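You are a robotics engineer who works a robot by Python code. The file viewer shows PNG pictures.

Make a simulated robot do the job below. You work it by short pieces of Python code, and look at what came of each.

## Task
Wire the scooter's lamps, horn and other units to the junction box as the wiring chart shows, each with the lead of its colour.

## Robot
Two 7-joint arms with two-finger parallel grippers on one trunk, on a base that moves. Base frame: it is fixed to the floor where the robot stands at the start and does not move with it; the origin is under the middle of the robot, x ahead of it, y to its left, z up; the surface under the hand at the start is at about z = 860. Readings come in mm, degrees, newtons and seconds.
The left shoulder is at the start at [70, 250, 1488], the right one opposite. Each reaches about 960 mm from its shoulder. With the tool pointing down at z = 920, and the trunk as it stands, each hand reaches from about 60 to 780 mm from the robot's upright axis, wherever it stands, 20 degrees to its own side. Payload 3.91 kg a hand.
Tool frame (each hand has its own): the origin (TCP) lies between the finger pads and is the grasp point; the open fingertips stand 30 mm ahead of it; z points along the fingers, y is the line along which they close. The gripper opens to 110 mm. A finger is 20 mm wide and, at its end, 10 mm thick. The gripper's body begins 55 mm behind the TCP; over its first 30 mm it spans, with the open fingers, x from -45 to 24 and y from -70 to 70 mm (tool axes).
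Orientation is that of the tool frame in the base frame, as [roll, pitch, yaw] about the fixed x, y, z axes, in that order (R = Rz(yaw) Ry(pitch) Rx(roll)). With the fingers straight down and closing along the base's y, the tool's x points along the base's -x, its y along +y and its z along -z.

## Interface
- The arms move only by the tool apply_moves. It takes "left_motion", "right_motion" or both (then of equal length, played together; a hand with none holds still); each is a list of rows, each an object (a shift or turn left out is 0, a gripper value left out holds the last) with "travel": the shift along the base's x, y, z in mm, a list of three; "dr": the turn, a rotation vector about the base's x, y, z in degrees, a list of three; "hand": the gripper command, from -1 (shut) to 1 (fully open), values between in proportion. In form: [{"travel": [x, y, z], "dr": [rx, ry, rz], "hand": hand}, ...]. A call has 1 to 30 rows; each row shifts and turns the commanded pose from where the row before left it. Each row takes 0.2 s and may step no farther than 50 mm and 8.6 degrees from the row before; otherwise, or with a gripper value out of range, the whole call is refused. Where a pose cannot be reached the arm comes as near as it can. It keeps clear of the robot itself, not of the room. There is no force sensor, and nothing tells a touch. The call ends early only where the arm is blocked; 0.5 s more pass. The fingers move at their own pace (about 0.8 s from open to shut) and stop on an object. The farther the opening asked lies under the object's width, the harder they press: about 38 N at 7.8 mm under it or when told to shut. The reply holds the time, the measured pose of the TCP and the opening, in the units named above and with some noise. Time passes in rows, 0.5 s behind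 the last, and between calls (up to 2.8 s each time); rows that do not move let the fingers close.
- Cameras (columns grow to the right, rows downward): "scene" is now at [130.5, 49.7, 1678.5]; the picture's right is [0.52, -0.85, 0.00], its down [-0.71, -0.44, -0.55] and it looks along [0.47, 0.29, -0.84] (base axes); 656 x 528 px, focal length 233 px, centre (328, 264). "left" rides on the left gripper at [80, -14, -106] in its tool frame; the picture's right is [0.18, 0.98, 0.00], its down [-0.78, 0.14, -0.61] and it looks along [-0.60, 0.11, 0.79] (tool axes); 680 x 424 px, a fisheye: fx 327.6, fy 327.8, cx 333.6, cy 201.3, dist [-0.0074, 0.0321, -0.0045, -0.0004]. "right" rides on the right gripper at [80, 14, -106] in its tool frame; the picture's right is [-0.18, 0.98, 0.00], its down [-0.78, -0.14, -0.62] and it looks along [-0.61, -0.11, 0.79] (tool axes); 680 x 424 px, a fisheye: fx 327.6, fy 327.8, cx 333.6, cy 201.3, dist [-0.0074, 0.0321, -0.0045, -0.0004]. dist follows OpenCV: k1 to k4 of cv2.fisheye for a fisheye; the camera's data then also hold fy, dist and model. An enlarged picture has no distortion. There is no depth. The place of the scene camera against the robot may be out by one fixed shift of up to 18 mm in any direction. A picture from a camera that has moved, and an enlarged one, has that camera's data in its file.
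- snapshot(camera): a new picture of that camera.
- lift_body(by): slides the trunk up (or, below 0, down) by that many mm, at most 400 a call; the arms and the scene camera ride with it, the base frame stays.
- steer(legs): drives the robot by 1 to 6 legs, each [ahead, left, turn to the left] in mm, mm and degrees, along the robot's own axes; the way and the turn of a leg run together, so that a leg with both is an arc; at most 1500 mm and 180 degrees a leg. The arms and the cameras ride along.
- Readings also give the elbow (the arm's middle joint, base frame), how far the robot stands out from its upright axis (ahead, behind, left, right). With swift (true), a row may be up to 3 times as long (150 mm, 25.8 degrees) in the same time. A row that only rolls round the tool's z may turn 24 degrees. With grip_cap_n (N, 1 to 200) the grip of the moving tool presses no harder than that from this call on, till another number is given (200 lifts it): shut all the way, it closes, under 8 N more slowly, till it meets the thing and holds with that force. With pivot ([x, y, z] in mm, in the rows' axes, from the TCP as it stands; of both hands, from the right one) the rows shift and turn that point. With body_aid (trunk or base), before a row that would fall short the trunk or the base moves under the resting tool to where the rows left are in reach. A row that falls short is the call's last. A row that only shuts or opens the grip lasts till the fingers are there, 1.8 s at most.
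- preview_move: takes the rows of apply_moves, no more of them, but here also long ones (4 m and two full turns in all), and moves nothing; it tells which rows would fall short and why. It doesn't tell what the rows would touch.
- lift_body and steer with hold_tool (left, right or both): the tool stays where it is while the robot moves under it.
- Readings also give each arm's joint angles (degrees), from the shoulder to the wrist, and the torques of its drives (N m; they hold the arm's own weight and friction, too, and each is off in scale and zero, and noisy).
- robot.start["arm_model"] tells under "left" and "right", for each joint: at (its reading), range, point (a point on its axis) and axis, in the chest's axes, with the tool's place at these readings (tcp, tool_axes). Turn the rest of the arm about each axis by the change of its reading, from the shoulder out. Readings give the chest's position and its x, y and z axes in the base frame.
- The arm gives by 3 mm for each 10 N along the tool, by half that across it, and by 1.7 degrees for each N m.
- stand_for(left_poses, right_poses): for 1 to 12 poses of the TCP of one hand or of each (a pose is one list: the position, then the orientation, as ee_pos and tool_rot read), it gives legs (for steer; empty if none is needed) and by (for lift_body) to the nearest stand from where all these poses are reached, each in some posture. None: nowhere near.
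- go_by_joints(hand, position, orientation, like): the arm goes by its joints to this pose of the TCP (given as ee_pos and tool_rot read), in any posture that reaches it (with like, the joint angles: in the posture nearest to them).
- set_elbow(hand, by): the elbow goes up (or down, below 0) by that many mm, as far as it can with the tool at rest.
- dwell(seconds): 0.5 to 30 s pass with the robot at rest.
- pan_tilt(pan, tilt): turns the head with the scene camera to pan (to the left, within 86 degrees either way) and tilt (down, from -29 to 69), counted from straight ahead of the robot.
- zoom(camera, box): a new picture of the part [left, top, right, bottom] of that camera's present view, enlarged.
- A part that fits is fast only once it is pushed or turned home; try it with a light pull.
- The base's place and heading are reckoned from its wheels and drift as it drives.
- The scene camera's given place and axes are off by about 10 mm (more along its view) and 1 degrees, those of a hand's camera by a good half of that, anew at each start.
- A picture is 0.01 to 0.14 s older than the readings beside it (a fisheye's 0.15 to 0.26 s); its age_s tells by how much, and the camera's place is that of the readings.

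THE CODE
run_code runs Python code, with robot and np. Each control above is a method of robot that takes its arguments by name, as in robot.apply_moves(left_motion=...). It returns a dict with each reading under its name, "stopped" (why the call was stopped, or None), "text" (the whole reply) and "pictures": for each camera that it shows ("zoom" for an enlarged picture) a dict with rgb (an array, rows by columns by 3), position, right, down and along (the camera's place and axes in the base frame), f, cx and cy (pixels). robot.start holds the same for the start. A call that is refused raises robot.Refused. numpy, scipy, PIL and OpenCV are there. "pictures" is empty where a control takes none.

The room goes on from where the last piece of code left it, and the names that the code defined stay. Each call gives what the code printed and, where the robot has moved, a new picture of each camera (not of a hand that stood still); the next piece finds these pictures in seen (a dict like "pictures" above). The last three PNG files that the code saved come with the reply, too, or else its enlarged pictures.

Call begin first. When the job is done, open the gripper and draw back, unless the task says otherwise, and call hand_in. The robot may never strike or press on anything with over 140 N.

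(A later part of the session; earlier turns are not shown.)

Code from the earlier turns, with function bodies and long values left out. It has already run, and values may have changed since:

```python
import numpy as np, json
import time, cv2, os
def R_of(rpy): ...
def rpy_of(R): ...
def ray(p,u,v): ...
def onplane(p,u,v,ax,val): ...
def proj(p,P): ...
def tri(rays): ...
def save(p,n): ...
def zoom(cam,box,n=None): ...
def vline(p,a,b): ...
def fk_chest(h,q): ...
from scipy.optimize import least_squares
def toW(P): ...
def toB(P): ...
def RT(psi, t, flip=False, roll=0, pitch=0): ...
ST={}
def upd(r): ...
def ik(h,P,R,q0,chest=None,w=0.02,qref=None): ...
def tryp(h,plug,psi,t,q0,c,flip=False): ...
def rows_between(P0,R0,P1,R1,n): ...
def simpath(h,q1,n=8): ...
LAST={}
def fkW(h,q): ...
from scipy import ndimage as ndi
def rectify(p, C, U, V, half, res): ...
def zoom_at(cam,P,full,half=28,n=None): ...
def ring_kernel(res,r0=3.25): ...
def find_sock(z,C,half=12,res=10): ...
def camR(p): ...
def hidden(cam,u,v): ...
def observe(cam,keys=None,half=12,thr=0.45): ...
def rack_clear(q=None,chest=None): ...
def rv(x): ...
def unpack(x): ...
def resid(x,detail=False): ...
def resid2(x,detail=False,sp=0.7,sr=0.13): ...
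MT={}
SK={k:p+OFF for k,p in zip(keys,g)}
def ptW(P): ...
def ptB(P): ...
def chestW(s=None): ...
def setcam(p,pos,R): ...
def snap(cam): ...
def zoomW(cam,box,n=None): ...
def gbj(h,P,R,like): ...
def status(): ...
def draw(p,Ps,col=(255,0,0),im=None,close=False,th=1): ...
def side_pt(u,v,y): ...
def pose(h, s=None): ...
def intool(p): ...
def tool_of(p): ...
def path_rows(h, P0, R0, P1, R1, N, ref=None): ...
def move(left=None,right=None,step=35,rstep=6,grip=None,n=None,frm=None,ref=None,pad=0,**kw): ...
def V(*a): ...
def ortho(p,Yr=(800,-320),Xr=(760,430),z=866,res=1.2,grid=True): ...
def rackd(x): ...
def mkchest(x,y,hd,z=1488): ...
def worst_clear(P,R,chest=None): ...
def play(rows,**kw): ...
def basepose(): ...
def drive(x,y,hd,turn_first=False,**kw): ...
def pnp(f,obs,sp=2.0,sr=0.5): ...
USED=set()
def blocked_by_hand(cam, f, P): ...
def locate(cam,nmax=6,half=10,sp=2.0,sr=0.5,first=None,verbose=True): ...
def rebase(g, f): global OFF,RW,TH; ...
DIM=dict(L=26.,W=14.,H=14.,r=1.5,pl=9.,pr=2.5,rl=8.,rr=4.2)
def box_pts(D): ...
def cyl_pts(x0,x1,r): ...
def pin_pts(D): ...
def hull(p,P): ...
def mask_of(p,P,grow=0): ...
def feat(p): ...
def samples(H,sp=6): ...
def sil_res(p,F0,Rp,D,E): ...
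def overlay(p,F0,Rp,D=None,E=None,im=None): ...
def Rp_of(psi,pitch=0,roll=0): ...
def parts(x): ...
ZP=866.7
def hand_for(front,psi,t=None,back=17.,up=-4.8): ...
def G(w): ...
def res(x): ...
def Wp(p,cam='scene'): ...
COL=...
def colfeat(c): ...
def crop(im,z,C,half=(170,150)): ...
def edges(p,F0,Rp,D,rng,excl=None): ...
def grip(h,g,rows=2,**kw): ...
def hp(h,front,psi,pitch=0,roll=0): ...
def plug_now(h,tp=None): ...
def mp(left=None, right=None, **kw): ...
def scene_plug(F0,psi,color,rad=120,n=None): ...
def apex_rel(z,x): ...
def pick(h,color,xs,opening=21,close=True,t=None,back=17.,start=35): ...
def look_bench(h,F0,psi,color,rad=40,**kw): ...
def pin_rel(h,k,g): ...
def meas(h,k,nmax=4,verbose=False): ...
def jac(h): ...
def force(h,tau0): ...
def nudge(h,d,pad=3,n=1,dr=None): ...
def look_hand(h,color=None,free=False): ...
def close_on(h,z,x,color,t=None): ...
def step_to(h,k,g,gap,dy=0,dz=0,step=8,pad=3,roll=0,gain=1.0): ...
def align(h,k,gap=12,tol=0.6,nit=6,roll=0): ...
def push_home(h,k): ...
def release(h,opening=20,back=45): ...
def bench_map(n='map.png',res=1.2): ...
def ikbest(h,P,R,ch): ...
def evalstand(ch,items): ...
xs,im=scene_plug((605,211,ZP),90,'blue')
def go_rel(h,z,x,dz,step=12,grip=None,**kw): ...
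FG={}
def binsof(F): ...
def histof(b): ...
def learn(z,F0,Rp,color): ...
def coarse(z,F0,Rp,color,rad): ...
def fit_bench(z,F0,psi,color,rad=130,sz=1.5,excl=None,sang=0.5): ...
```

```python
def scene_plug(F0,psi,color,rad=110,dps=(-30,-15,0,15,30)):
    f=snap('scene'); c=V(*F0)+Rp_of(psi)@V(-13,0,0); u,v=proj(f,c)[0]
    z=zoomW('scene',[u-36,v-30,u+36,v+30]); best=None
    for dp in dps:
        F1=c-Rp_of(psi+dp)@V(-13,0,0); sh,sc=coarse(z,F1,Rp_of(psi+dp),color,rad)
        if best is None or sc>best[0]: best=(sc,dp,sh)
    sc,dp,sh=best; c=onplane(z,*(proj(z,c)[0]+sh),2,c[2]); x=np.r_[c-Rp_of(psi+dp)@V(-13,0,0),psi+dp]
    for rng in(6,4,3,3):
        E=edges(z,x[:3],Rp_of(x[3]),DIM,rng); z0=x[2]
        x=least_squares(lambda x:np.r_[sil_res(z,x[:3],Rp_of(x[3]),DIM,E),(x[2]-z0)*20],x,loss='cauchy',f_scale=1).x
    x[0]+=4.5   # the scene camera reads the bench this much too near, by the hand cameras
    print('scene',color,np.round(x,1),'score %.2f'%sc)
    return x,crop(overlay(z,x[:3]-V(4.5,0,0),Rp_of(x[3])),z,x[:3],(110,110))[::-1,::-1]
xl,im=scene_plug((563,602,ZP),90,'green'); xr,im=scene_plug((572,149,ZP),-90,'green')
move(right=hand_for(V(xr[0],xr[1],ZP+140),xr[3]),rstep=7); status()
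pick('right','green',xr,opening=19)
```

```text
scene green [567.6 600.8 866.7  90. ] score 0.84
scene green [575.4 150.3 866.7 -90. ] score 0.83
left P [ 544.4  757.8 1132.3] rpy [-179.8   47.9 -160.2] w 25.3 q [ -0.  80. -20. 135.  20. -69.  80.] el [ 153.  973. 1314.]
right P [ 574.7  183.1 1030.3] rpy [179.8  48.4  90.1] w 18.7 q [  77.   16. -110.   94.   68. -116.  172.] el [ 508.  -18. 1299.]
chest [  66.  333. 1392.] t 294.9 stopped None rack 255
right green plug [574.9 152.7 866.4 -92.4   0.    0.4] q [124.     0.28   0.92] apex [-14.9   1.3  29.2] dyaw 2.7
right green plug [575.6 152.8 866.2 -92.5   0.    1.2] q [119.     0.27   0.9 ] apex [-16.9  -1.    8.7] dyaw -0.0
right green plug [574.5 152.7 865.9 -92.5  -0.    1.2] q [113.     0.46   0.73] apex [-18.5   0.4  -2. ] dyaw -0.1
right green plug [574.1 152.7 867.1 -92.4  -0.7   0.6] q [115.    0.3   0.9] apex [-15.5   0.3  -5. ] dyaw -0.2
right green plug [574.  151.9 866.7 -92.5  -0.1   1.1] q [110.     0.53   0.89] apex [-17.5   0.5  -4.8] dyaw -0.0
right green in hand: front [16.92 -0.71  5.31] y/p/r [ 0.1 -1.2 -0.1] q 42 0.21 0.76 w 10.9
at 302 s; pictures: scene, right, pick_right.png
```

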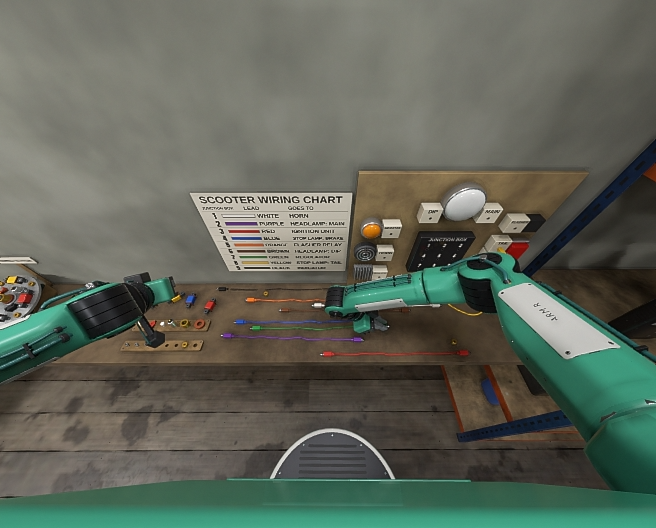

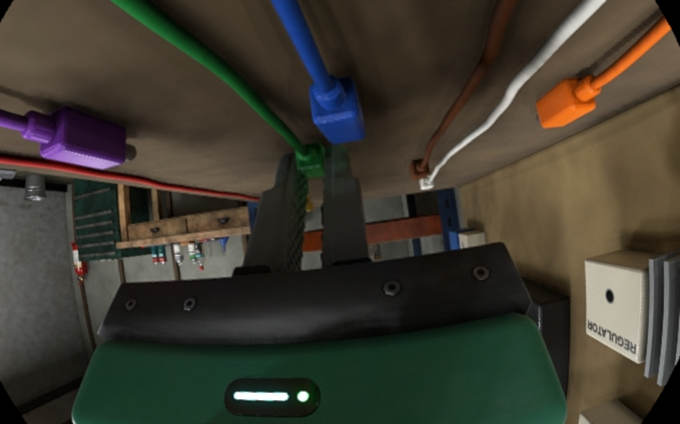

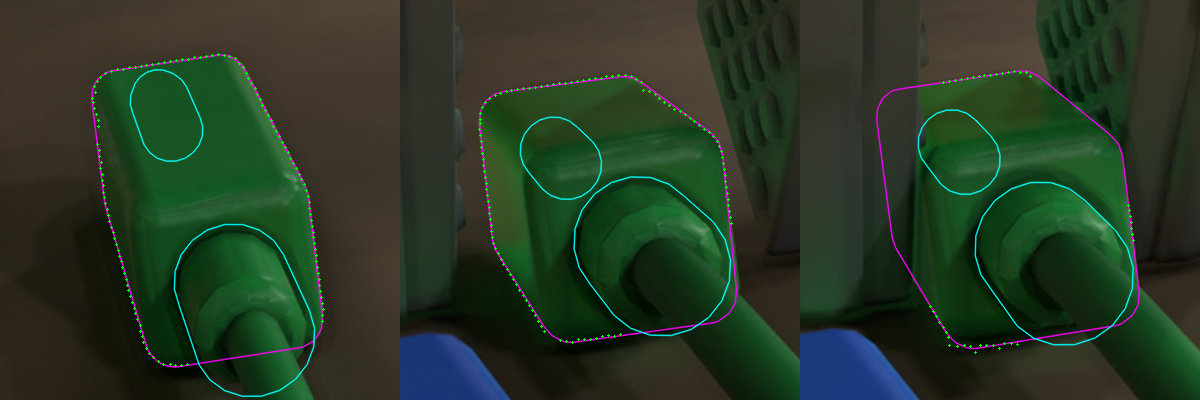

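```python
mp(right=((574,158,ZP+35),-90),step=12)
mp(right=((598,170,ZP+60),-50),step=15); look_hand('right')
xl,im=scene_plug(xl[:3],90,'green')
move(left=hand_for(V(xl[0],xl[1]+40,ZP+150),xl[3]),rstep=7); status()
pick('left','green',xl,opening=19)
```

```text
right green in hand: front [16.94 -0.6   5.09] y/p/r [ 0.2 -1.5 -0.1] q 41 0.17 0.88 w 10.8
scene green [568.  598.4 866.7  90. ] score 0.85
left P [ 567.6  605.  1039.9] rpy [179.8  47.8 -90.3] w 25.3 q [  12.   -7.  -11.  106.  -59. -116.   73.] el [ 232.  530. 1005.]
right P [576.4 195.  949.2] rpy [179.9  46.3 129.8] w 10.8 q [  77.   14. -126.  101.   44.  -97.  154.] el [ 510.   -6. 1292.]
chest [  66.  330. 1389.] t 308.2 stopped None rack 265
left green plug [569.3 599.1 866.9  88.1  -0.    0.2] q [129.     0.28   0.97] apex [-16.2   1.4  29. ] dyaw 2.1
left green plug [569.7 599.2 867.1  88.    0.1  -0. ] q [108.     0.28   0.92] apex [-17.4   0.3   9.2] dyaw 0.2
left green plug [568.4 599.9 867.6  88.   -0.   -0.1] q [119.     0.32   0.82] apex [-17.3  -0.6  -1.7] dyaw -0.2
left green plug [569.  599.2 867.7  87.9   0.1   0.2] q [120.     0.36   0.78] apex [-17.1  -0.1  -4.7] dyaw 0.4
left green in hand: front [16.22  0.04  5.1 ] y/p/r [ 0.   0.1 -0.4] q 78 0.4 0.9 w 10.5
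at 315 s; pictures: scene, right, left, pick_left.png
```

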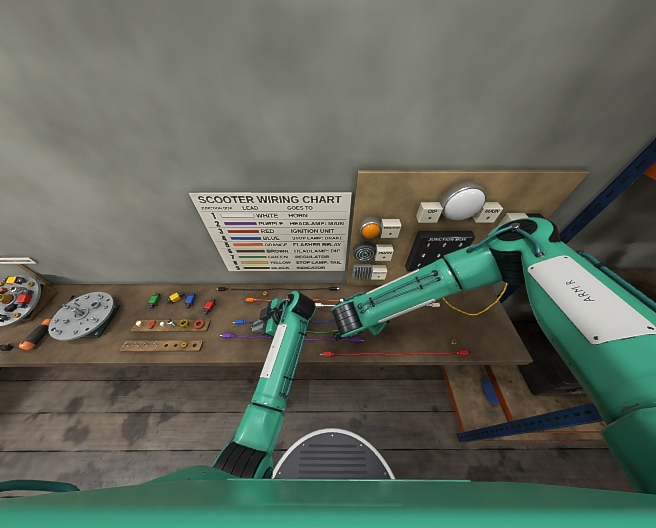

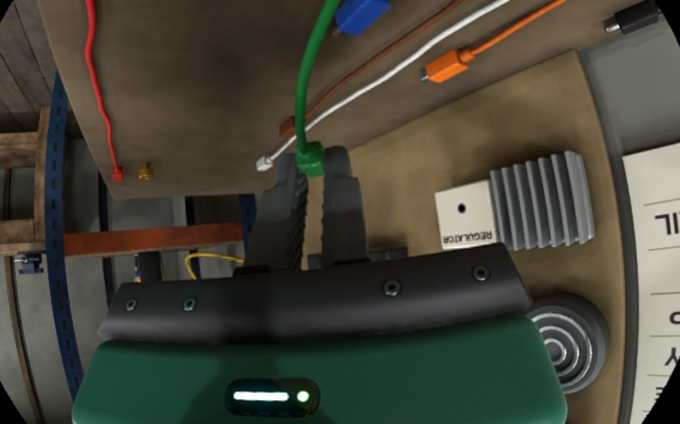

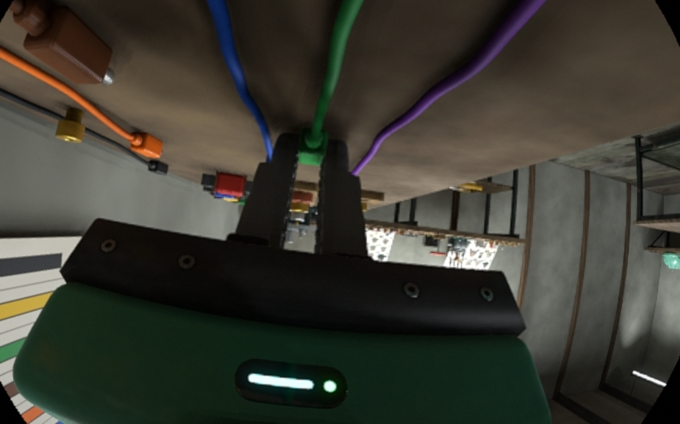

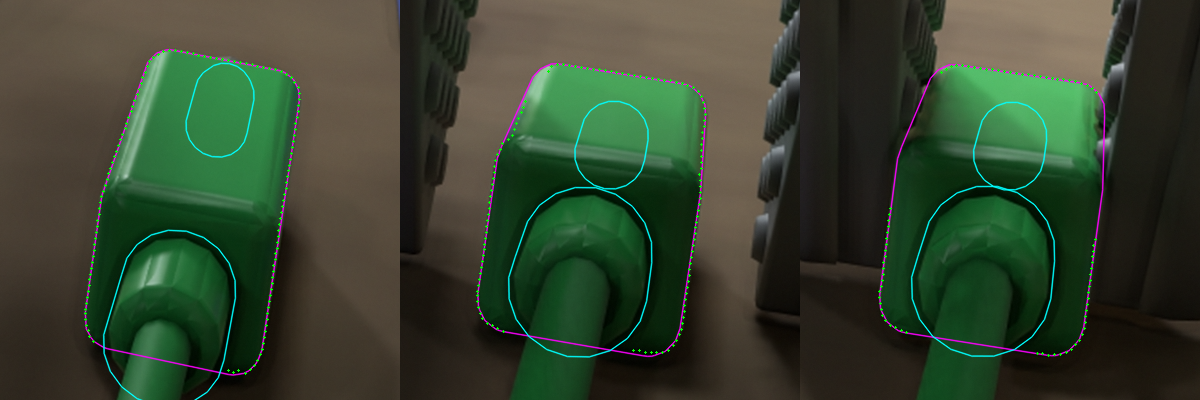

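```python
def lift_pair(yl,yr,z=1070,x=590):
    F,a=plug_now('left'); Fr,ar=plug_now('right')
    mp(left=(F+V(0,-5,55),a[2]),right=(Fr+V(0,0,30),ar[2]),step=15)
    F,a=plug_now('left'); Fr,ar=plug_now('right')
    mp(left=((F[0]*0.5+x*0.5,F[1]-25,1010),a[2]*0.6),right=((Fr[0]*0.5+x*0.5,Fr[1],1010),ar[2]*0.7),step=25)
    mp(left=((x,yl,z),0),right=((x,yr,z),0),step=25,pad=2)
def tuck(h,by=-300):
    if h=='right' and worst_clear(*pose('right'))<5 and ptW(ST['right_elbow'])[2]>1200: raise RuntimeError('no room to swing the elbow')
    upd(robot.set_elbow(hand=h,by=by))
lift_pair(430,190); status()
tuck('right'); status()
mp(left=((620,180,1060),0),right=((620,-10,1075),0),step=25)
mp(left=(SK['reg']+V(-40,0,0),0),right=((650,-10,1060),0),step=15,pad=3); status()
save(np.hstack([look_hand('left'),look_hand('right')]),'a.png')
```

```text
left P [ 557.   431.6 1092.6] rpy [179.6  47.8 179.9] w 10.5 q [  5.   6. -31. 130. -18. -90.  27.] el [182. 608. 991.]
right P [ 558.5  190.5 1094.3] rpy [180.   46.6 179.7] w 10.8 q [  93.   34. -126.  132.   22.  -80.  118.] el [ 470. -131. 1393.]
chest [  66.  329. 1387.] t 321.1 stopped None rack 137
left P [ 554.5  430.1 1092.6] rpy [179.7  48.  179.9] w 10.5 q [  4.   6. -31. 130. -18. -89.  28.] el [181. 608. 995.]
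right P [ 558.3  190.8 1094.7] rpy [179.9  46.6 179.6] w 10.8 q [ 29.  35. -56. 131.   3. -93.  63.] el [ 302. -135. 1100.]
chest [  67.  328. 1390.] t 323.5 stopped None rack 132
guarded move, worst -28
guarded move, worst -27
left P [643.6 169.1 978.4] rpy [179.4  48.2 179.5] w 10.5 q [ 28. -10. -60.  79. -23. -78.  62.] el [ 326.  492. 1048.]
right P [ 619.6  -10.5 1082.2] rpy [ 179.5   46.4 -179.9] w 10.8 q [  4.  32.  -5. 123.  20. -75.  21.] el [ 169. -128. 1049.]
chest [  67.  329. 1390.] t 342.4 stopped None rack 165
left green in hand: front [16.54  0.07  5.  ] y/p/r [ 0.   0.1 -0.3] q 77 0.35 0.94 w 10.5
right green in hand: front [16.93 -0.57  5.18] y/p/r [-0.1 -1.4  0.2] q 42 0.17 0.88 w 10.8
at 342 s; pictures: scene, right, left, a.png
```

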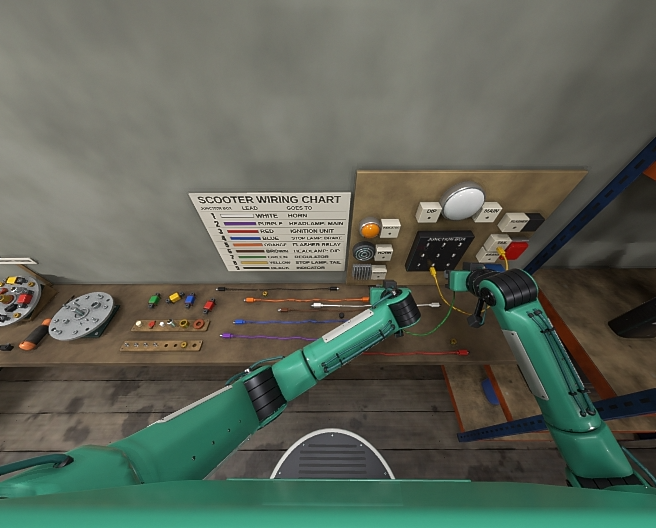

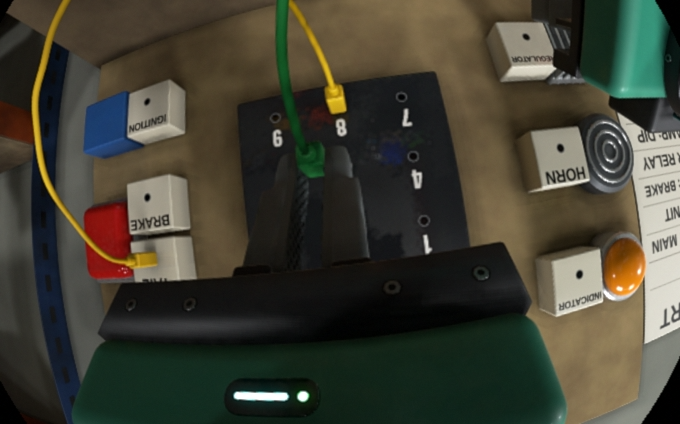

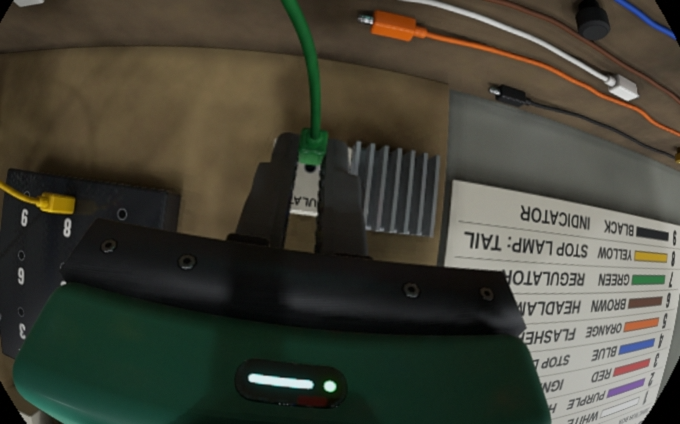

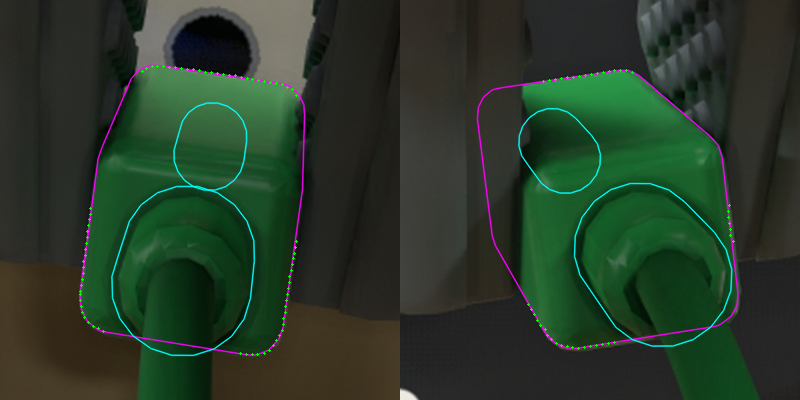

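```python
def locate(cam,nmax=6,half=10,sp=2.0,sr=0.5,first=None,verbose=True,force_keys=()):
    f=snap(cam); cand=list(force_keys)
    for k in SK:
        if k in USED or k in cand: continue
        u,v=proj(f,SK[k])[0]
        if 16<u<664 and 12<v<330 and (SK[k]-f['position'])@f['along']>0 and not blocked_by_hand(cam,f,SK[k]): cand.append(k)
    obs=[];got=[]
    while cand and len(obs)<nmax:
        fk=[k for k in force_keys if k in cand]
        if fk: k=fk[0]
        elif not got: k=min(cand,key=lambda k:np.linalg.norm(SK[k]-f['position']))
        else: k=max(cand,key=lambda k:min(np.linalg.norm(SK[k]-SK[g]) for g in got)-0.35*np.linalg.norm(SK[k]-f['position']))
        cand.remove(k); z=zoom_at(cam,SK[k],f)
        Q,sc,r0,im=find_sock(z,SK[k],half=half)
        if sc>0.85:
            uv=proj(z,Q)[0];obs.append((k,(uv[0]-z['cx'])/z['f'],(uv[1]-z['cy'])/z['f'],sc));got.append(k)
    if not obs: print('no sockets seen'); return None,f,[]
    p,R,x,e=pnp(f,obs,sp,sr); LAST['e']=e
    if verbose: print(cam,'pnp',got,'d',x,'res',e)
    return setcam(f,p,R),f,obs
nudge('left',[-12,0,-3])
g,f,obs=locate('left',nmax=5,force_keys=['reg']); print(pin_rel('left','reg',g))
p,R,x_,e=pnp(f,obs[1:]); print('without reg',pin_rel('left','reg',setcam(f,p,R)))
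save(zoom_at('left',SK['reg'],f)['rgb'][::-2,::-2],'a.png')
```

```text
left pnp ['reg'] d [ 0.01 -0.22  0.07 -0.01 -0.02 -0.05] res [0.]
(array([-52.55,  -0.49,  -2.81]), array([-43.55,  -0.52,  -2.8 ]), array([ 0.23, -0.07, -0.24]))
Traceback (most recent call last):
  File "code63", line 24, in <module>
    p,R,x_,e=pnp(f,obs[1:]); print('without reg',pin_rel('left','reg',setcam(f,p,R)))
             ~~~^^^^^^^^^^^
  File "code35", line 8, in pnp
    s=least_squares(res,np.zeros(6)); s=least_squares(res,s.x,loss='soft_l1',f_scale=3)
  File "code35", line 5, in res
    R=rv(x[3:])@R0_;X=(Q-p0-x[:3])@R
                       ~^~~
ValueError: operands could not be broadcast together with shapes (0,) (3,)
at 343 s; pictures: scene, left, 959_zoom.png, 960_zoom.png
```

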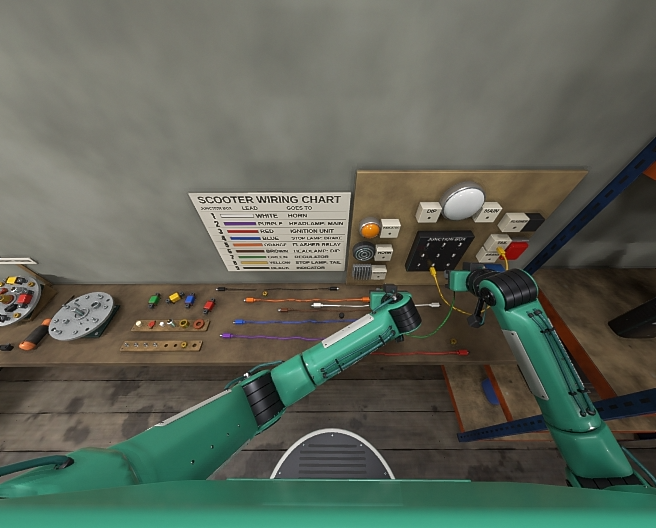

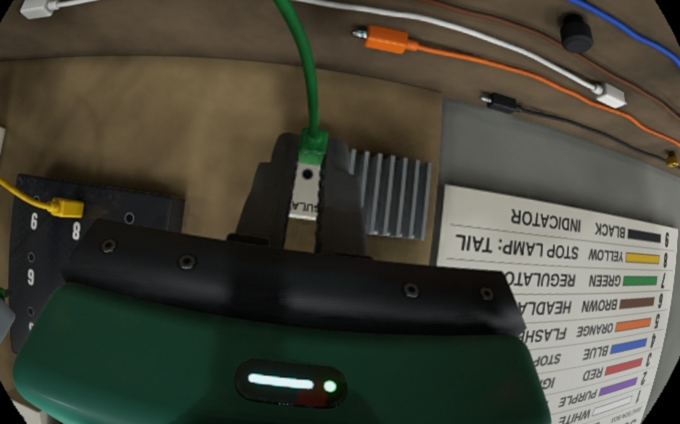

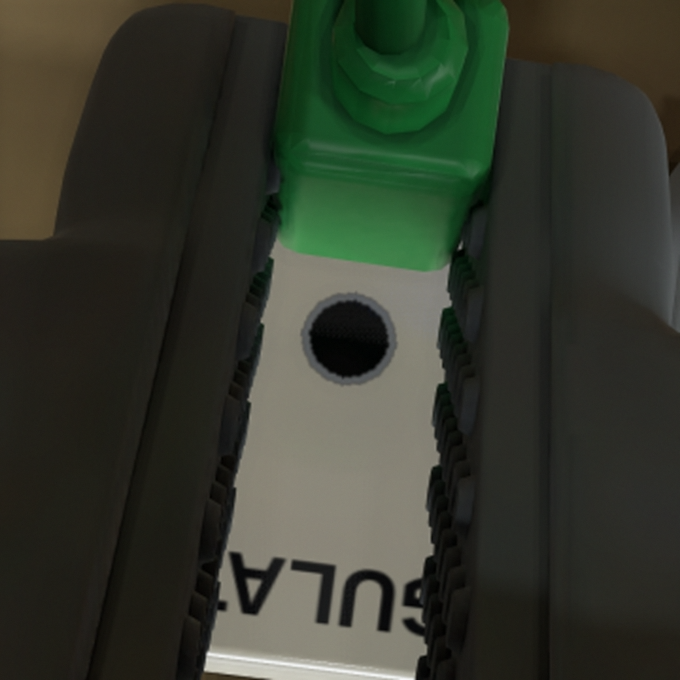

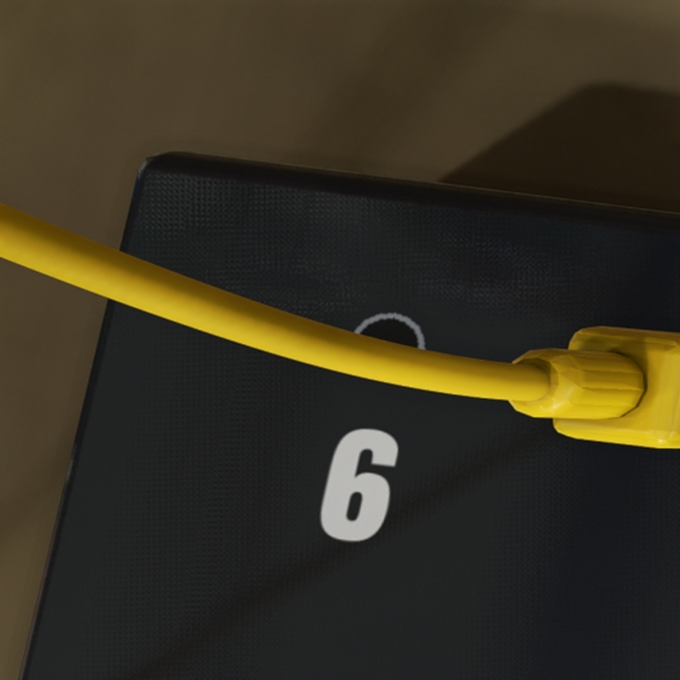

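```python
LM={}; RES=8
def gray(im): return cv2.GaussianBlur(im.astype(np.float32).mean(2),(0,0),1.0)
def lm_visible(cam,f,C,hs):
    for a in(-1,1):
        for b in(-1,1):
            P=C+V(0,a*hs[0],b*hs[1]); u,v=proj(f,P)[0]
            if not(8<u<672 and 6<v<335) or (P-f['position'])@f['along']<0 or blocked_by_hand(cam,f,P): return False
            if np.hypot(u-340,v-205)>350: return False
    return True
def lm_capture(cam,g,name,C,hs):
    if name in LM or not lm_visible(cam,g,C,V(*hs)+1): return
    z=zoom_at(cam,C,g,half=30); z=setcam(z,g['position'],camR(g))
    im,_,_=rectify(z,C,[0,-1,0],[0,0,-1],hs,RES); LM[name]=dict(C=C,hs=hs,T=gray(im),im=im,o=g['position'].copy())
def find_lm(z,name,half=6):
    L=LM[name]; im,_,_=rectify(z,L['C'],[0,-1,0],[0,0,-1],(L['hs'][0]+half,L['hs'][1]+half),RES)
    s=cv2.matchTemplate(gray(im),L['T'],cv2.TM_CCOEFF_NORMED); j,i=np.unravel_index(s.argmax(),s.shape); sc=s[j,i]
    if not(0<i<s.shape[1]-1 and 0<j<s.shape[0]-1): return L['C'],0
    di=0.5*(s[j,i-1]-s[j,i+1])/(s[j,i-1]-2*sc+s[j,i+1]);dj=0.5*(s[j-1,i]-s[j+1,i])/(s[j-1,i]-2*sc+s[j+1,i])
    return L['C']+V(0,-((i+di)/RES-half),-((j+dj)/RES-half)),float(sc)
def blocked_by_hand(cam,f,P):
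    tP,tR=tool_of(f);a=MT[cam]['tf'];b=tR.T@(P-tP);w=ST[cam+'_gripper_width']/2
    x=a+(b-a)/np.linalg.norm(b-a)*np.arange(40,190,1.0)[:,None]
    fing=(np.abs(x[:,0])<np.where(x[:,2]<0,13,12))&(x[:,2]<32)&(x[:,2]>-60)&(np.abs(x[:,1])<w+np.where(x[:,2]<0,17,12))&(np.abs(x[:,1])>(w-2 if w>7 else -1))
    body=(x[:,0]<21)&(x[:,0]>-45)&(x[:,2]<-53.5)&(np.abs(x[:,1])<66)
    return bool(fing.any() or body.any())
def wanted():
    for i in range(1,10): yield 'd%d'%i,SK['j%d'%i]+V(0,0,16),(6,9)
    for k in('reg','horn','ind','ign','brake','tail','flash','main','dip'):
        for s,n in((1,'L'),(-1,'R')): yield k+n,SK[k]+V(0,s*(10 if k!='dip' else 7),19),(9,7)
def grab(cam):
    g,f,obs=locate(cam,nmax=6)
    if len(obs)>=4:
        for n,C,hs in wanted(): lm_capture(cam,g,n,C,hs)
    return g
mp(left=((610,260,1075),0),right=((610,60,1075),0),step=25,pad=3)
gl=grab('left'); gr=grab('right')
zc=zoomW('left',[380,40,600,230]); zc=setcam(zc,gl['position'],camR(gl))
imc,_,_=rectify(zc,V(755,400,1020),[0,-1,0],[0,0,-1],(150,130),2); save(imc,'a.png')
def sheet(names):
    T=[cv2.copyMakeBorder(LM[n]['im'],0,150-LM[n]['im'].shape[0],0,150-LM[n]['im'].shape[1],0)[::2,::2].copy() for n in names]
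    for t,n in zip(T,names): cv2.putText(t,n,(1,72),0,0.35,(255,0,0),1)
    T+=[T[0]*0]*(-len(T)%14); return np.vstack([np.hstack(T[i:i+14]) for i in range(0,len(T),14)])
save(sheet(list(LM)),'b.png')
```

```text
guarded move, worst -23
left pnp ['horn', 'j3', 'j7', 'reg', 'j1', 'j9'] d [ 0.38 -0.25  0.37  0.15  0.02 -0.1 ] res [0.01 0.03 0.02 0.02 0.02 0.01]
right pnp ['horn', 'ign', 'j3', 'j7', 'reg', 'j9'] d [ 1.44 -0.01 -0.15  0.09  0.03 -0.1 ] res [0.01 0.   0.01 0.   0.   0.01]
at 351 s; pictures: scene, right, left, a.png, b.png
```

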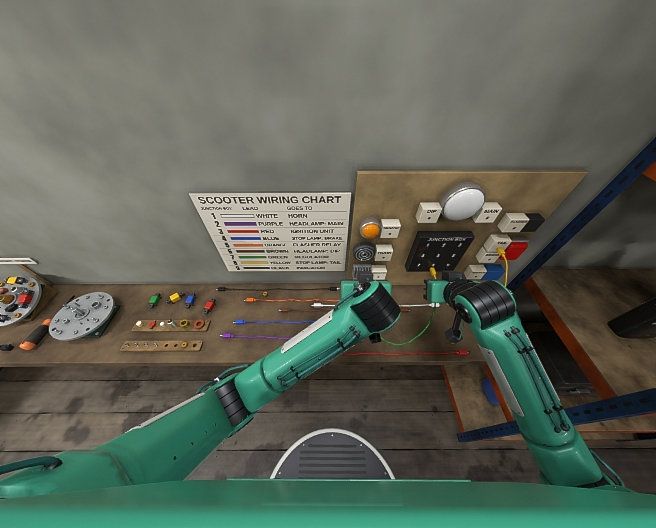

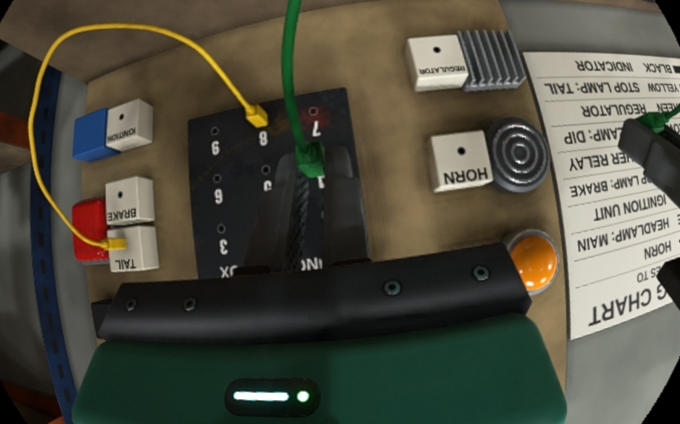

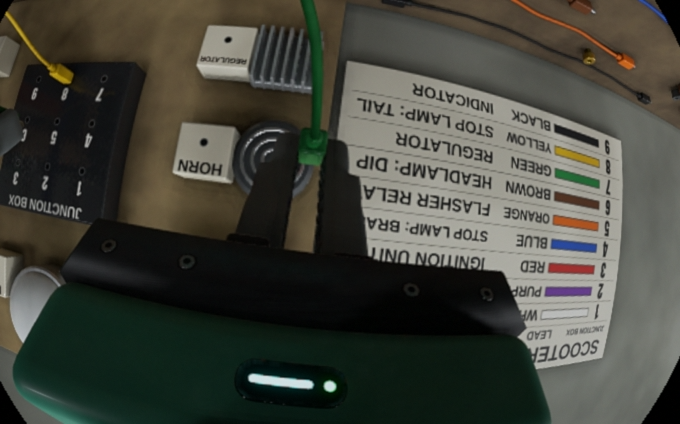

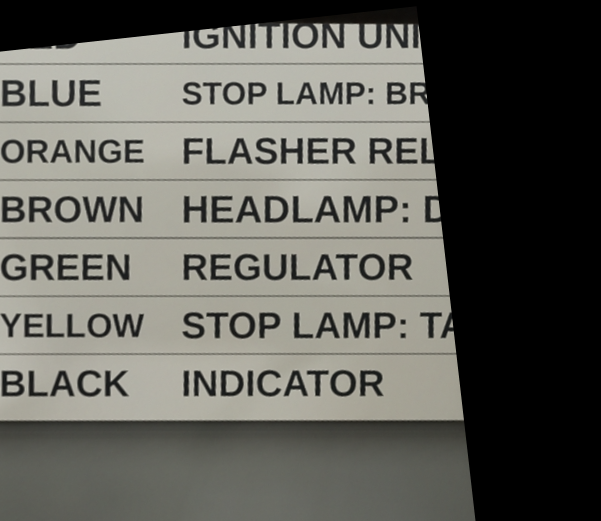

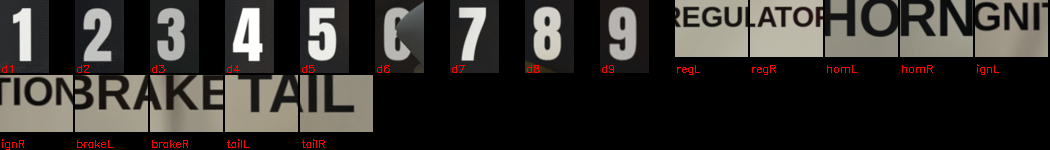

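```python
del LM['d6']; lm_capture('right',gr,'d6',SK['j6']+V(0,0,16),(6,9))
def chart_set(X,g,cam):
    for i,(y,zz) in enumerate([(445,958.5),(372,958.5),(500,958.5),(445,1016.5),(360,1016.5),(445,1074.5),(365,1074.5),(340,987.5)]):
        o=g['position']; C=V(755,y,zz); C=o+(C-o)*(X-o[0])/(755-o[0]); LM.pop('c%d'%i,None); lm_capture(cam,g,'c%d'%i,C,(12,9))
chart_set(755,gl,'left'); Xs=[]
for n in [n for n in LM if n[0]=='c']:
    L=LM[n]; z=zoom_at('right',L['C'],gr,half=30)
    if z is None: continue
    z=setcam(z,gr['position'],camR(gr)); Q,sc=find_lm(z,n,half=8)
    if sc>0.85:
        d1=L['C']-L['o'];d2=Q-z['position']; P,e=tri([(L['o'],d1/np.linalg.norm(d1)),(z['position'],d2/np.linalg.norm(d2))]); print(n,sc,P,e); Xs.append(P[0])
XC=float(np.median(Xs)); print(XC); chart_set(XC,gl,'left')
def pnp(f,obs,sp=2.0,sr=0.5):
    R0_=camR(f);p0=f['position'];Q=np.array([SK[o[0]] if o[0] in SK else LM[o[0]]['C'] for o in obs]);ab=np.array([o[1:3] for o in obs])
    sg=np.array([0.03 if o[0] in SK else 0.12 if o[0][0]=='c' else 0.05 for o in obs])[:,None]
    def res(x):
        R=rv(x[3:])@R0_;X=(Q-p0-x[:3])@R
        e=(X[:,:2]/X[:,2:]-ab)*(X[:,2]**2/np.linalg.norm(X,axis=1))[:,None]
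        return np.r_[(e/sg).ravel(),x[:3]/sp,x[3:]/sr]
    s=least_squares(res,np.zeros(6)); s=least_squares(res,s.x,loss='soft_l1',f_scale=3)
    return p0+s.x[:3],rv(s.x[3:])@R0_,s.x,np.hypot(*((s.fun[:-6].reshape(-1,2)*sg).T))
BAD={}
def locate(cam,nmax=6,half=10,sp=2.0,sr=0.5,verbose=True,force_keys=(),skip=()):
    f=snap(cam); cand=[]; PT={}
    for k in SK:
        if k not in USED and (k in force_keys or lm_visible(cam,f,SK[k],(4.5,4.5))): cand.append(k); PT[k]=SK[k]
    for k,L in LM.items():
        if lm_visible(cam,f,L['C'],L['hs']): cand.append(k); PT[k]=L['C']
    cand=[k for k in cand if k not in skip]; obs=[];got=[];failed=[]
    pen=lambda k:0.35*np.linalg.norm(PT[k]-f['position'])+(0 if k in SK else 40 if k[0]=='c' else 12)
    while cand and len(obs)<nmax and len(failed)<8:
        fk=[k for k in force_keys if k in cand]
        k=fk[0] if fk else min(cand,key=pen) if not got else max(cand,key=lambda k:min(min(np.linalg.norm(PT[k]-PT[g]) for g in got),130)-pen(k))
        cand.remove(k); z=zoom_at(cam,PT[k],f,half=28 if half<12 else 36)
        if z is None: continue
        if k in SK: Q,sc,r0,im=find_sock(z,PT[k],half=half); ok=sc>0.85
        else: Q,sc=find_lm(z,k,half=half); ok=sc>0.93
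        if ok: uv=proj(z,Q)[0];obs.append((k,(uv[0]-z['cx'])/z['f'],(uv[1]-z['cy'])/z['f'],sc));got.append(k)
        else: failed.append(k)
    LAST['failed']=failed
    if not obs: raise RuntimeError('no landmarks seen')
    p,R,x,e=pnp(f,obs,sp,sr)
    while len(obs)>4 and e.max()>0.35: obs.pop(int(e.argmax())); p,R,x,e=pnp(f,obs,sp,sr)
    LAST['e']=e
    if verbose: print(cam,'pnp',[o[0] for o in obs],'d',x,'res',e,'failed',failed)
    return setcam(f,p,R),f,obs
SKIP={}
def meas(h,k,nmax=5,verbose=False):
    g,f,obs=locate(h,nmax=nmax,verbose=verbose,half=7,skip=SKIP.setdefault((h,k),set()))
    F,T,a=pin_rel(h,k,g)
    if abs(F[0])<15: SKIP[h,k]|=set(LAST['failed'])
    print(h,k,'front',np.round(F,2),'tip',np.round(T[1:],2),'rpy',np.round(a,1),' '.join(o[0] for o in obs),'e%.2f'%LAST['e'].max())
    if len(obs)<3: raise RuntimeError('too few landmarks')
    LAST['m']=(g,F,T,a,len(obs)); return g,F,T,a
mp(left=((620,180,1060),0),right=((620,-10,1075),0),step=25)
mp(left=(SK['reg']+V(-50,0,-2),0),right=((650,-10,1060),0),step=15,pad=3)
g,f,obs=locate('left',nmax=6,force_keys=['reg']); print(pin_rel('left','reg',g))
p,R,x_,e=pnp(f,obs[1:]); print('without reg',pin_rel('left','reg',setcam(f,p,R)))
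save(sheet([n for n in LM if n[0] in 'cd']),'b.png')
```

```text
c0 0.9969416856765747 [753.01 443.81 959.44] [0.049431418052546104, 0.0494314180526005]
c1 0.9983225464820862 [753.06 371.29 959.44] [0.024157678816995588, 0.02415767881682189]
c2 0.9726910591125488 [752.77 498.25 959.63] [0.014399698351357204, 0.01439969835090962]
c3 0.892427921295166 [ 753.1   443.85 1017.08] [0.01213564184473263, 0.012135641844793973]
c4 0.9983509182929993 [ 753.28  359.44 1017.01] [0.026223638912587836, 0.02622363891205526]
c6 0.9968849420547485 [ 753.33  364.42 1074.73] [0.029476295099121738, 0.029476295098788737]
c7 0.9970180988311768 [753.2  339.53 988.19] [0.03181845173859104, 0.031818451738379]
753.0988482528027
guarded move, worst -29
guarded move, worst -28
left pnp ['reg', 'j7', 'j6', 'c7', 'c2', 'd9'] d [ 0.98 -0.99 -0.6   0.08  0.08 -0.12] res [0.01 0.01 0.03 0.12 0.09 0.14] failed ['j9']
(array([-48.66,   1.1 ,  -2.16]), array([-39.66,   1.08,  -2.16]), array([ 0.05,  0.01, -0.17]))
without reg (array([-48.64,   1.09,  -2.12]), array([-39.64,   1.07,  -2.12]), array([ 0.06,  0.01, -0.17]))
Traceback (most recent call last):
  File "code65", line 60, in <module>
    save(sheet([n for n in LM if n[0] in 'cd']),'b.png')
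         ~~~~~^^^^^^^^^^^^^^^^^^^^^^^^^^^^^^^^^
  File "code64", line 41, in sheet
    T=[cv2.copyMakeBorder(LM[n]['im'],0,150-LM[n]['im'].shape[0],0,150-LM[n]['im'].shape[1],0)[::2,::2].copy() for n in names]
       ~~~~~~~~~~~~~~~~~~^^^^^^^^^^^^^^^^^^^^^^^^^^^^^^^^^^^^^^^^^^^^^^^^^^^^^^^^^^^^^^^^^^^^^
cv2.error: OpenCV(4.12.0) /io/opencv/modules/core/src/copy.cpp:1160: error: (-215:Assertion failed) top >= 0 && bottom >= 0 && left >= 0 && right >= 0 && _src.dims() <= 2 in function 'copyMakeBorder'
at 362 s; pictures: scene, right, left, 1052_zoom.png, 1053_zoom.png, 1054_zoom.png
```

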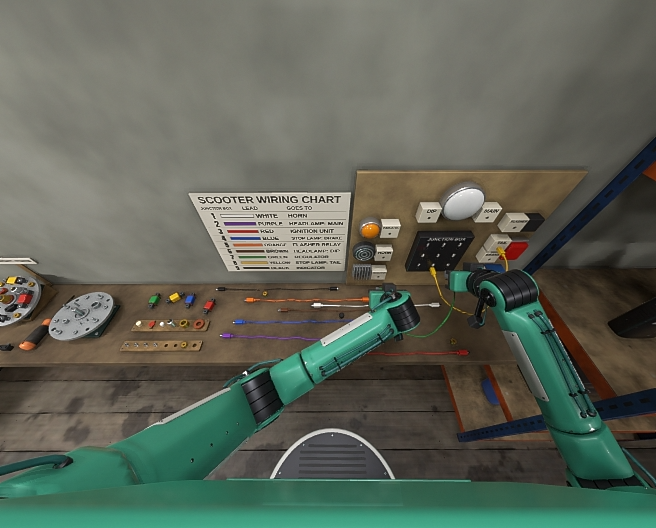

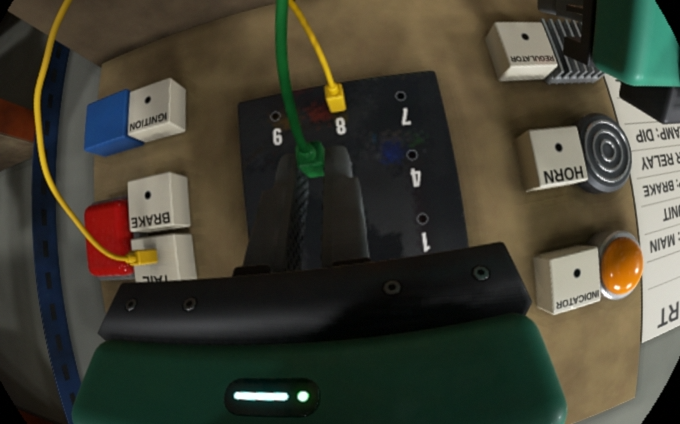

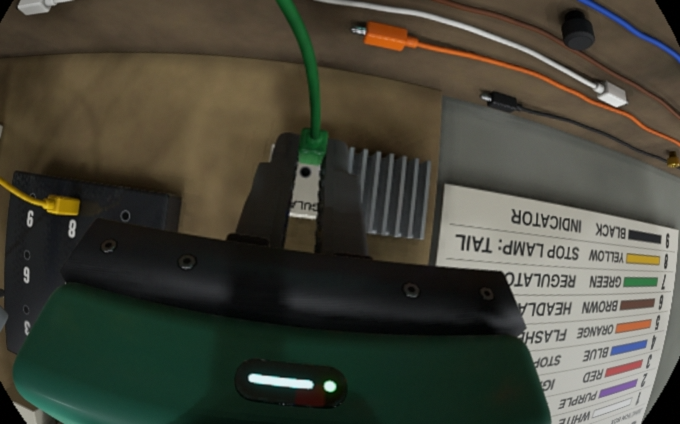

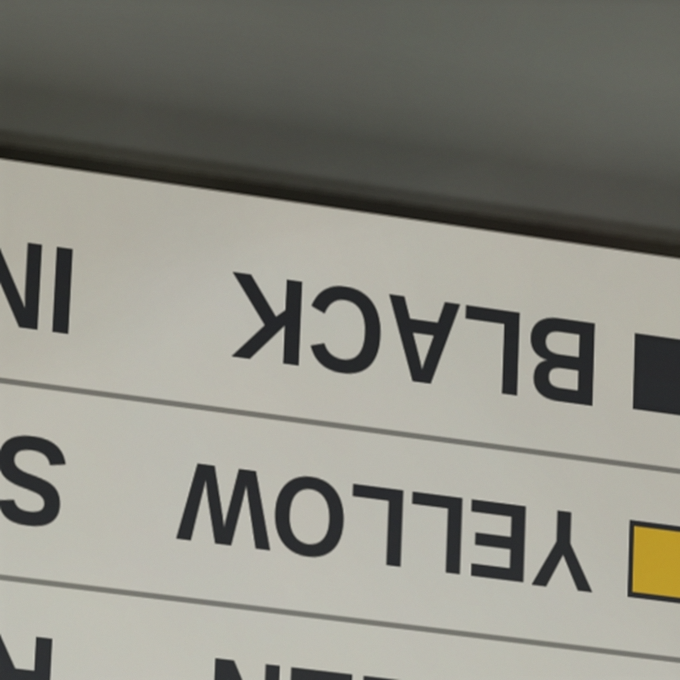

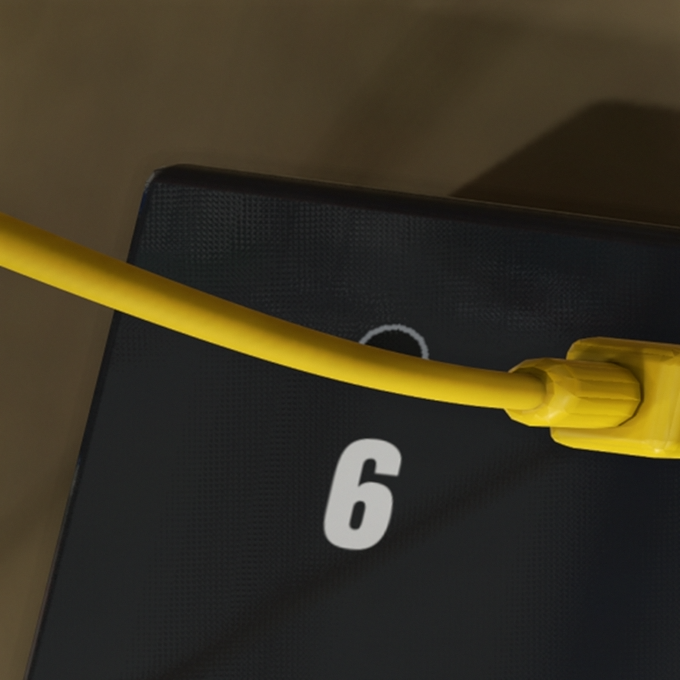

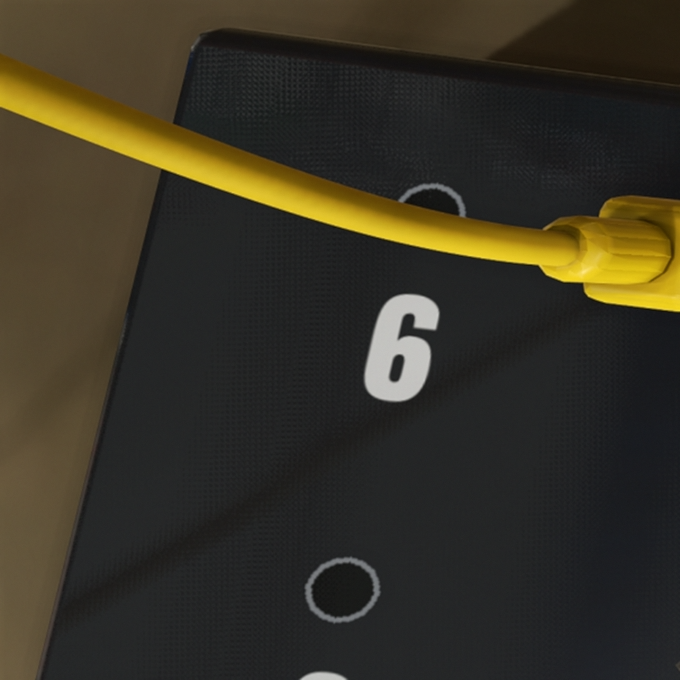

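```python
def tiny(): save(np.zeros((8,8,3),np.uint8),'t.png')
def push_home(h,k):
    g,F,T,a,n=LAST['m']; tau0=np.array(ST[h+'_joint torques']); cmd=F[0]; c=-T[1:]*0.6
    d=-5.5-F[0]; nudge(h,[d,c[0],c[1]],n=2); cmd+=d
    g,F,T,a=meas(h,k); fo=force(h,tau0); print('   cmd %.1f'%cmd,'force',np.round(fo,1))
    if F[0]<-8.2:
        nudge(h,[2,0,0]); cmd+=2; g,F,T,a=meas(h,k); fo=force(h,tau0); print('   cmd %.1f'%cmd,'force',np.round(fo,1))
    if F[0]<-8.2 or np.hypot(*T[1:])>1.3:
        nudge(h,[-12-cmd,0,0],n=2); raise RuntimeError('pin did not enter; backed off')
    prev=F[0]; home=False
    for d in(6,4,2.5,2.5,2.5,2.5):
        nudge(h,[d,0,0],n=2); cmd+=d
        g,F,T,a=meas(h,k); fo=force(h,tau0); print('   cmd %.1f'%cmd,'force',np.round(fo,1))
        if F[0]>-1.3 and F[0]-prev<0.3: home=True; break
        prev=F[0]
        if fo[0]>30: break
    seat=F[0]
    nudge(h,[seat-3.2-cmd,0,0],n=3); cmd=seat-3.2
    g,F,T,a=meas(h,k); fo=force(h,tau0); print('   pull test: moved %.2f'%(F[0]-seat),'force',np.round(fo,1))
    nudge(h,[3.6,0,0],pad=1)
    if not home or F[0]-seat<-0.8: raise RuntimeError('not home')
    USED.add(k); return True
tiny()
align('left','reg'); push_home('left','reg'); release('left')
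move(left=(V(590,300,1090),RT(-15,48)))
mp(right=(SK['j7']+V(-45,0,0),0),step=15,pad=3); save(look_hand('right'),'t.png'); status()
```

```text
left reg front [-48.64   1.09  -2.12] tip [ 1.07 -2.13] rpy [ 0.1  0.  -0.2] j7 j6 c7 c2 d9 e0.14
left reg front [-12.59  -0.22  -0.42] tip [-0.25 -0.43] rpy [ 0.   0.  -0.2] c7 c2 c3 c1 c0 e0.03
left reg front [-6.04  0.17 -0.15] tip [ 0.14 -0.18] rpy [ 0.1  0.2 -0.2] d8 c7 c2 c3 c1 e0.06
   cmd -5.5 force [ 2.5 -0.7  1. ]
left reg front [-2.96  0.17 -0.15] tip [ 0.16 -0.22] rpy [ 0.1  0.5 -0.1] d8 c7 c2 c3 c1 e0.05
   cmd 0.5 force [ 9.4 -2.5 -0.3]
left reg front [ 0.33  0.17 -0.15] tip [ 0.16 -0.23] rpy [ 0.2  0.5 -0. ] d8 c7 c2 c3 c1 e0.03
   cmd 4.5 force [10.5 -2.7 -0.3]
left reg front [ 0.33  0.17 -0.15] tip [ 0.17 -0.24] rpy [ 0.2  0.6 -0. ] d8 c7 c2 c3 c1 e0.03
   cmd 7.0 force [15.2 -3.5 -0.1]
left reg front [ 0.33  0.12 -0.19] tip [ 0.09 -0.2 ] rpy [ 0.1  0.  -0.2] d8 c7 c2 c3 c1 e0.06
   pull test: moved 0.00 force [-4.6  0.8  2.4]
guarded move, worst -23
right green in hand: front [16.94 -0.69  5.18] y/p/r [-0.1 -1.5  0.1] q 42 0.13 0.93 w 10.8
left P [ 589.8  300.1 1092.3] rpy [-179.7   48.1  165.6] w 19.8 q [ 26.  10. -54. 117.  -4. -87.  43.] el [ 319.  634. 1040.]
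right P [ 637.3   47.9 1024.1] rpy [-179.9   46.6 -179.8] w 10.8 q [  4.  24. -13. 116.   9. -70.  22.] el [ 181.  -76. 1026.]
chest [  66.  328. 1390.] t 379.1 stopped None rack 208
at 379 s; pictures: scene, right, left, t.png
```

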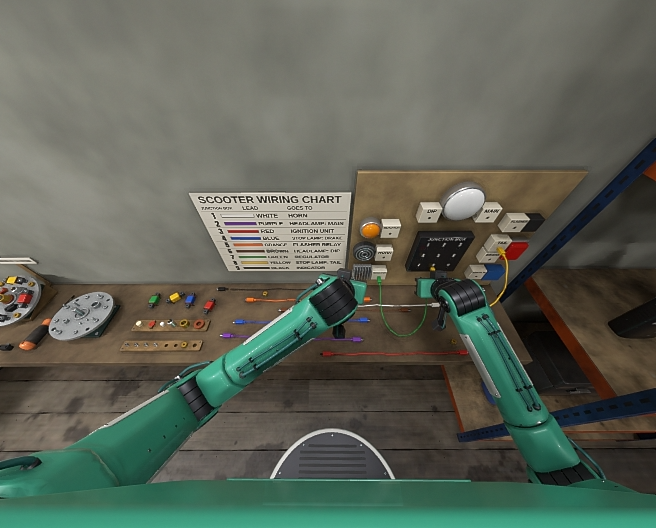

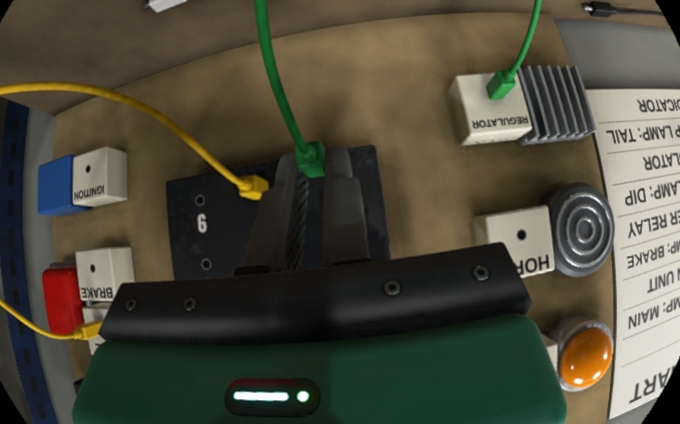

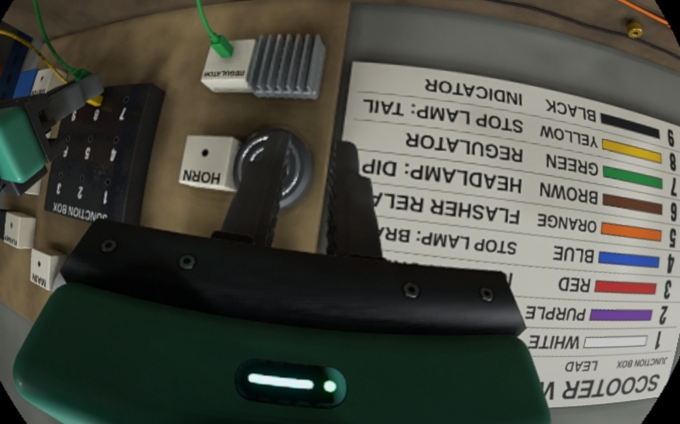

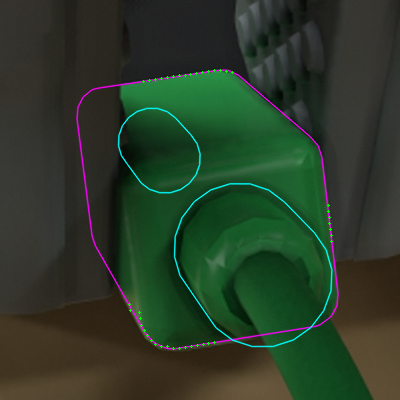

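```python
tiny()
align('right','j7'); push_home('right','j7'); release('right')
move(right=(V(560,90,1150),RT(0,48)),left=(V(560,700,1130),RT(30,48)),pad=3)
g=grab('right'); print(list(LM)); status(); bench_map('t.png')
```

```text
right j7 front [-43.93  -1.29  -0.8 ] tip [-1.31 -0.77] rpy [ 0.  -0.2 -0.1] j6 regR ign brakeR c7 e0.15
right j7 front [-11.49   0.58   0.57] tip [0.57 0.5 ] rpy [ 0.   0.4 -0.1] j6 regR ign brakeL j9 e0.07
right j7 front [-12.52  -0.44  -0.6 ] tip [-0.45 -0.6 ] rpy [-0.4 -0.  -0.1] j6 regR ign brakeL j9 e0.11
right j7 front [-12.4   -0.04   0.22] tip [-0.05  0.22] rpy [ 0.1  0.  -0.1] j6 regR ign brakeL j9 e0.11
right j7 front [-5.9  -0.13 -0.33] tip [-0.15 -0.35] rpy [ 0.1  0.1 -0.1] j6 regR ign brakeL j9 e0.08
   cmd -5.5 force [1.9 1.2 1.4]
right j7 front [-1.64 -0.27 -0.11] tip [-0.29 -0.18] rpy [ 0.1  0.5 -0.2] horn j6 ign regR brakeL e0.27
   cmd 0.5 force [9.6 1.8 1.3]
right j7 front [ 0.89 -0.29 -0.12] tip [-0.3 -0.2] rpy [ 0.1  0.6 -0.1] horn j6 ign regR brakeL e0.29
   cmd 4.5 force [12.9  1.8  1.5]
right j7 front [ 0.88 -0.27 -0.11] tip [-0.29 -0.22] rpy [ 0.1  0.7 -0.1] horn j6 ign regR brakeL e0.26
   cmd 7.0 force [19.7  2.1  0.9]
right j7 front [ 0.9  -0.29 -0.16] tip [-0.31 -0.14] rpy [ 0.1 -0.2 -0.1] horn j6 ign regR brakeL e0.30
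   pull test: moved 0.03 force [-4.7  0.7  0.5]
guarded move, worst 4
right pnp ['ind', 'j4', 'regR', 'j3', 'flash', 'brake'] d [ 1.    0.37 -0.02  0.05 -0.04 -0.  ] res [0.04 0.02 0.14 0.03 0.04 0.03] failed []
['d1', 'd2', 'd3', 'd4', 'd5', 'd7', 'd8', 'd9', 'regL', 'regR', 'hornL', 'hornR', 'ignL', 'ignR', 'brakeL', 'brakeR', 'tailL', 'tailR', 'd6', 'c0', 'c1', 'c2', 'c3', 'c4', 'c5', 'c6', 'c7', 'indL', 'indR']
left P [ 559.6  697.7 1131.1] rpy [ 179.9   47.9 -150.4] w 19.8 q [  6.  43. -14. 134.   4. -96.  58.] el [ 185.  847. 1096.]
right P [ 556.4   90.1 1149.5] rpy [179.9  47.9 180. ] w 19.4 q [  8.  23. -15. 139.   8. -94.  26.] el [ 199.  -73. 1024.]
chest [  64.  331. 1390.] t 403.3 stopped None rack 209
at 403 s; pictures: scene, right, left, t.png
```

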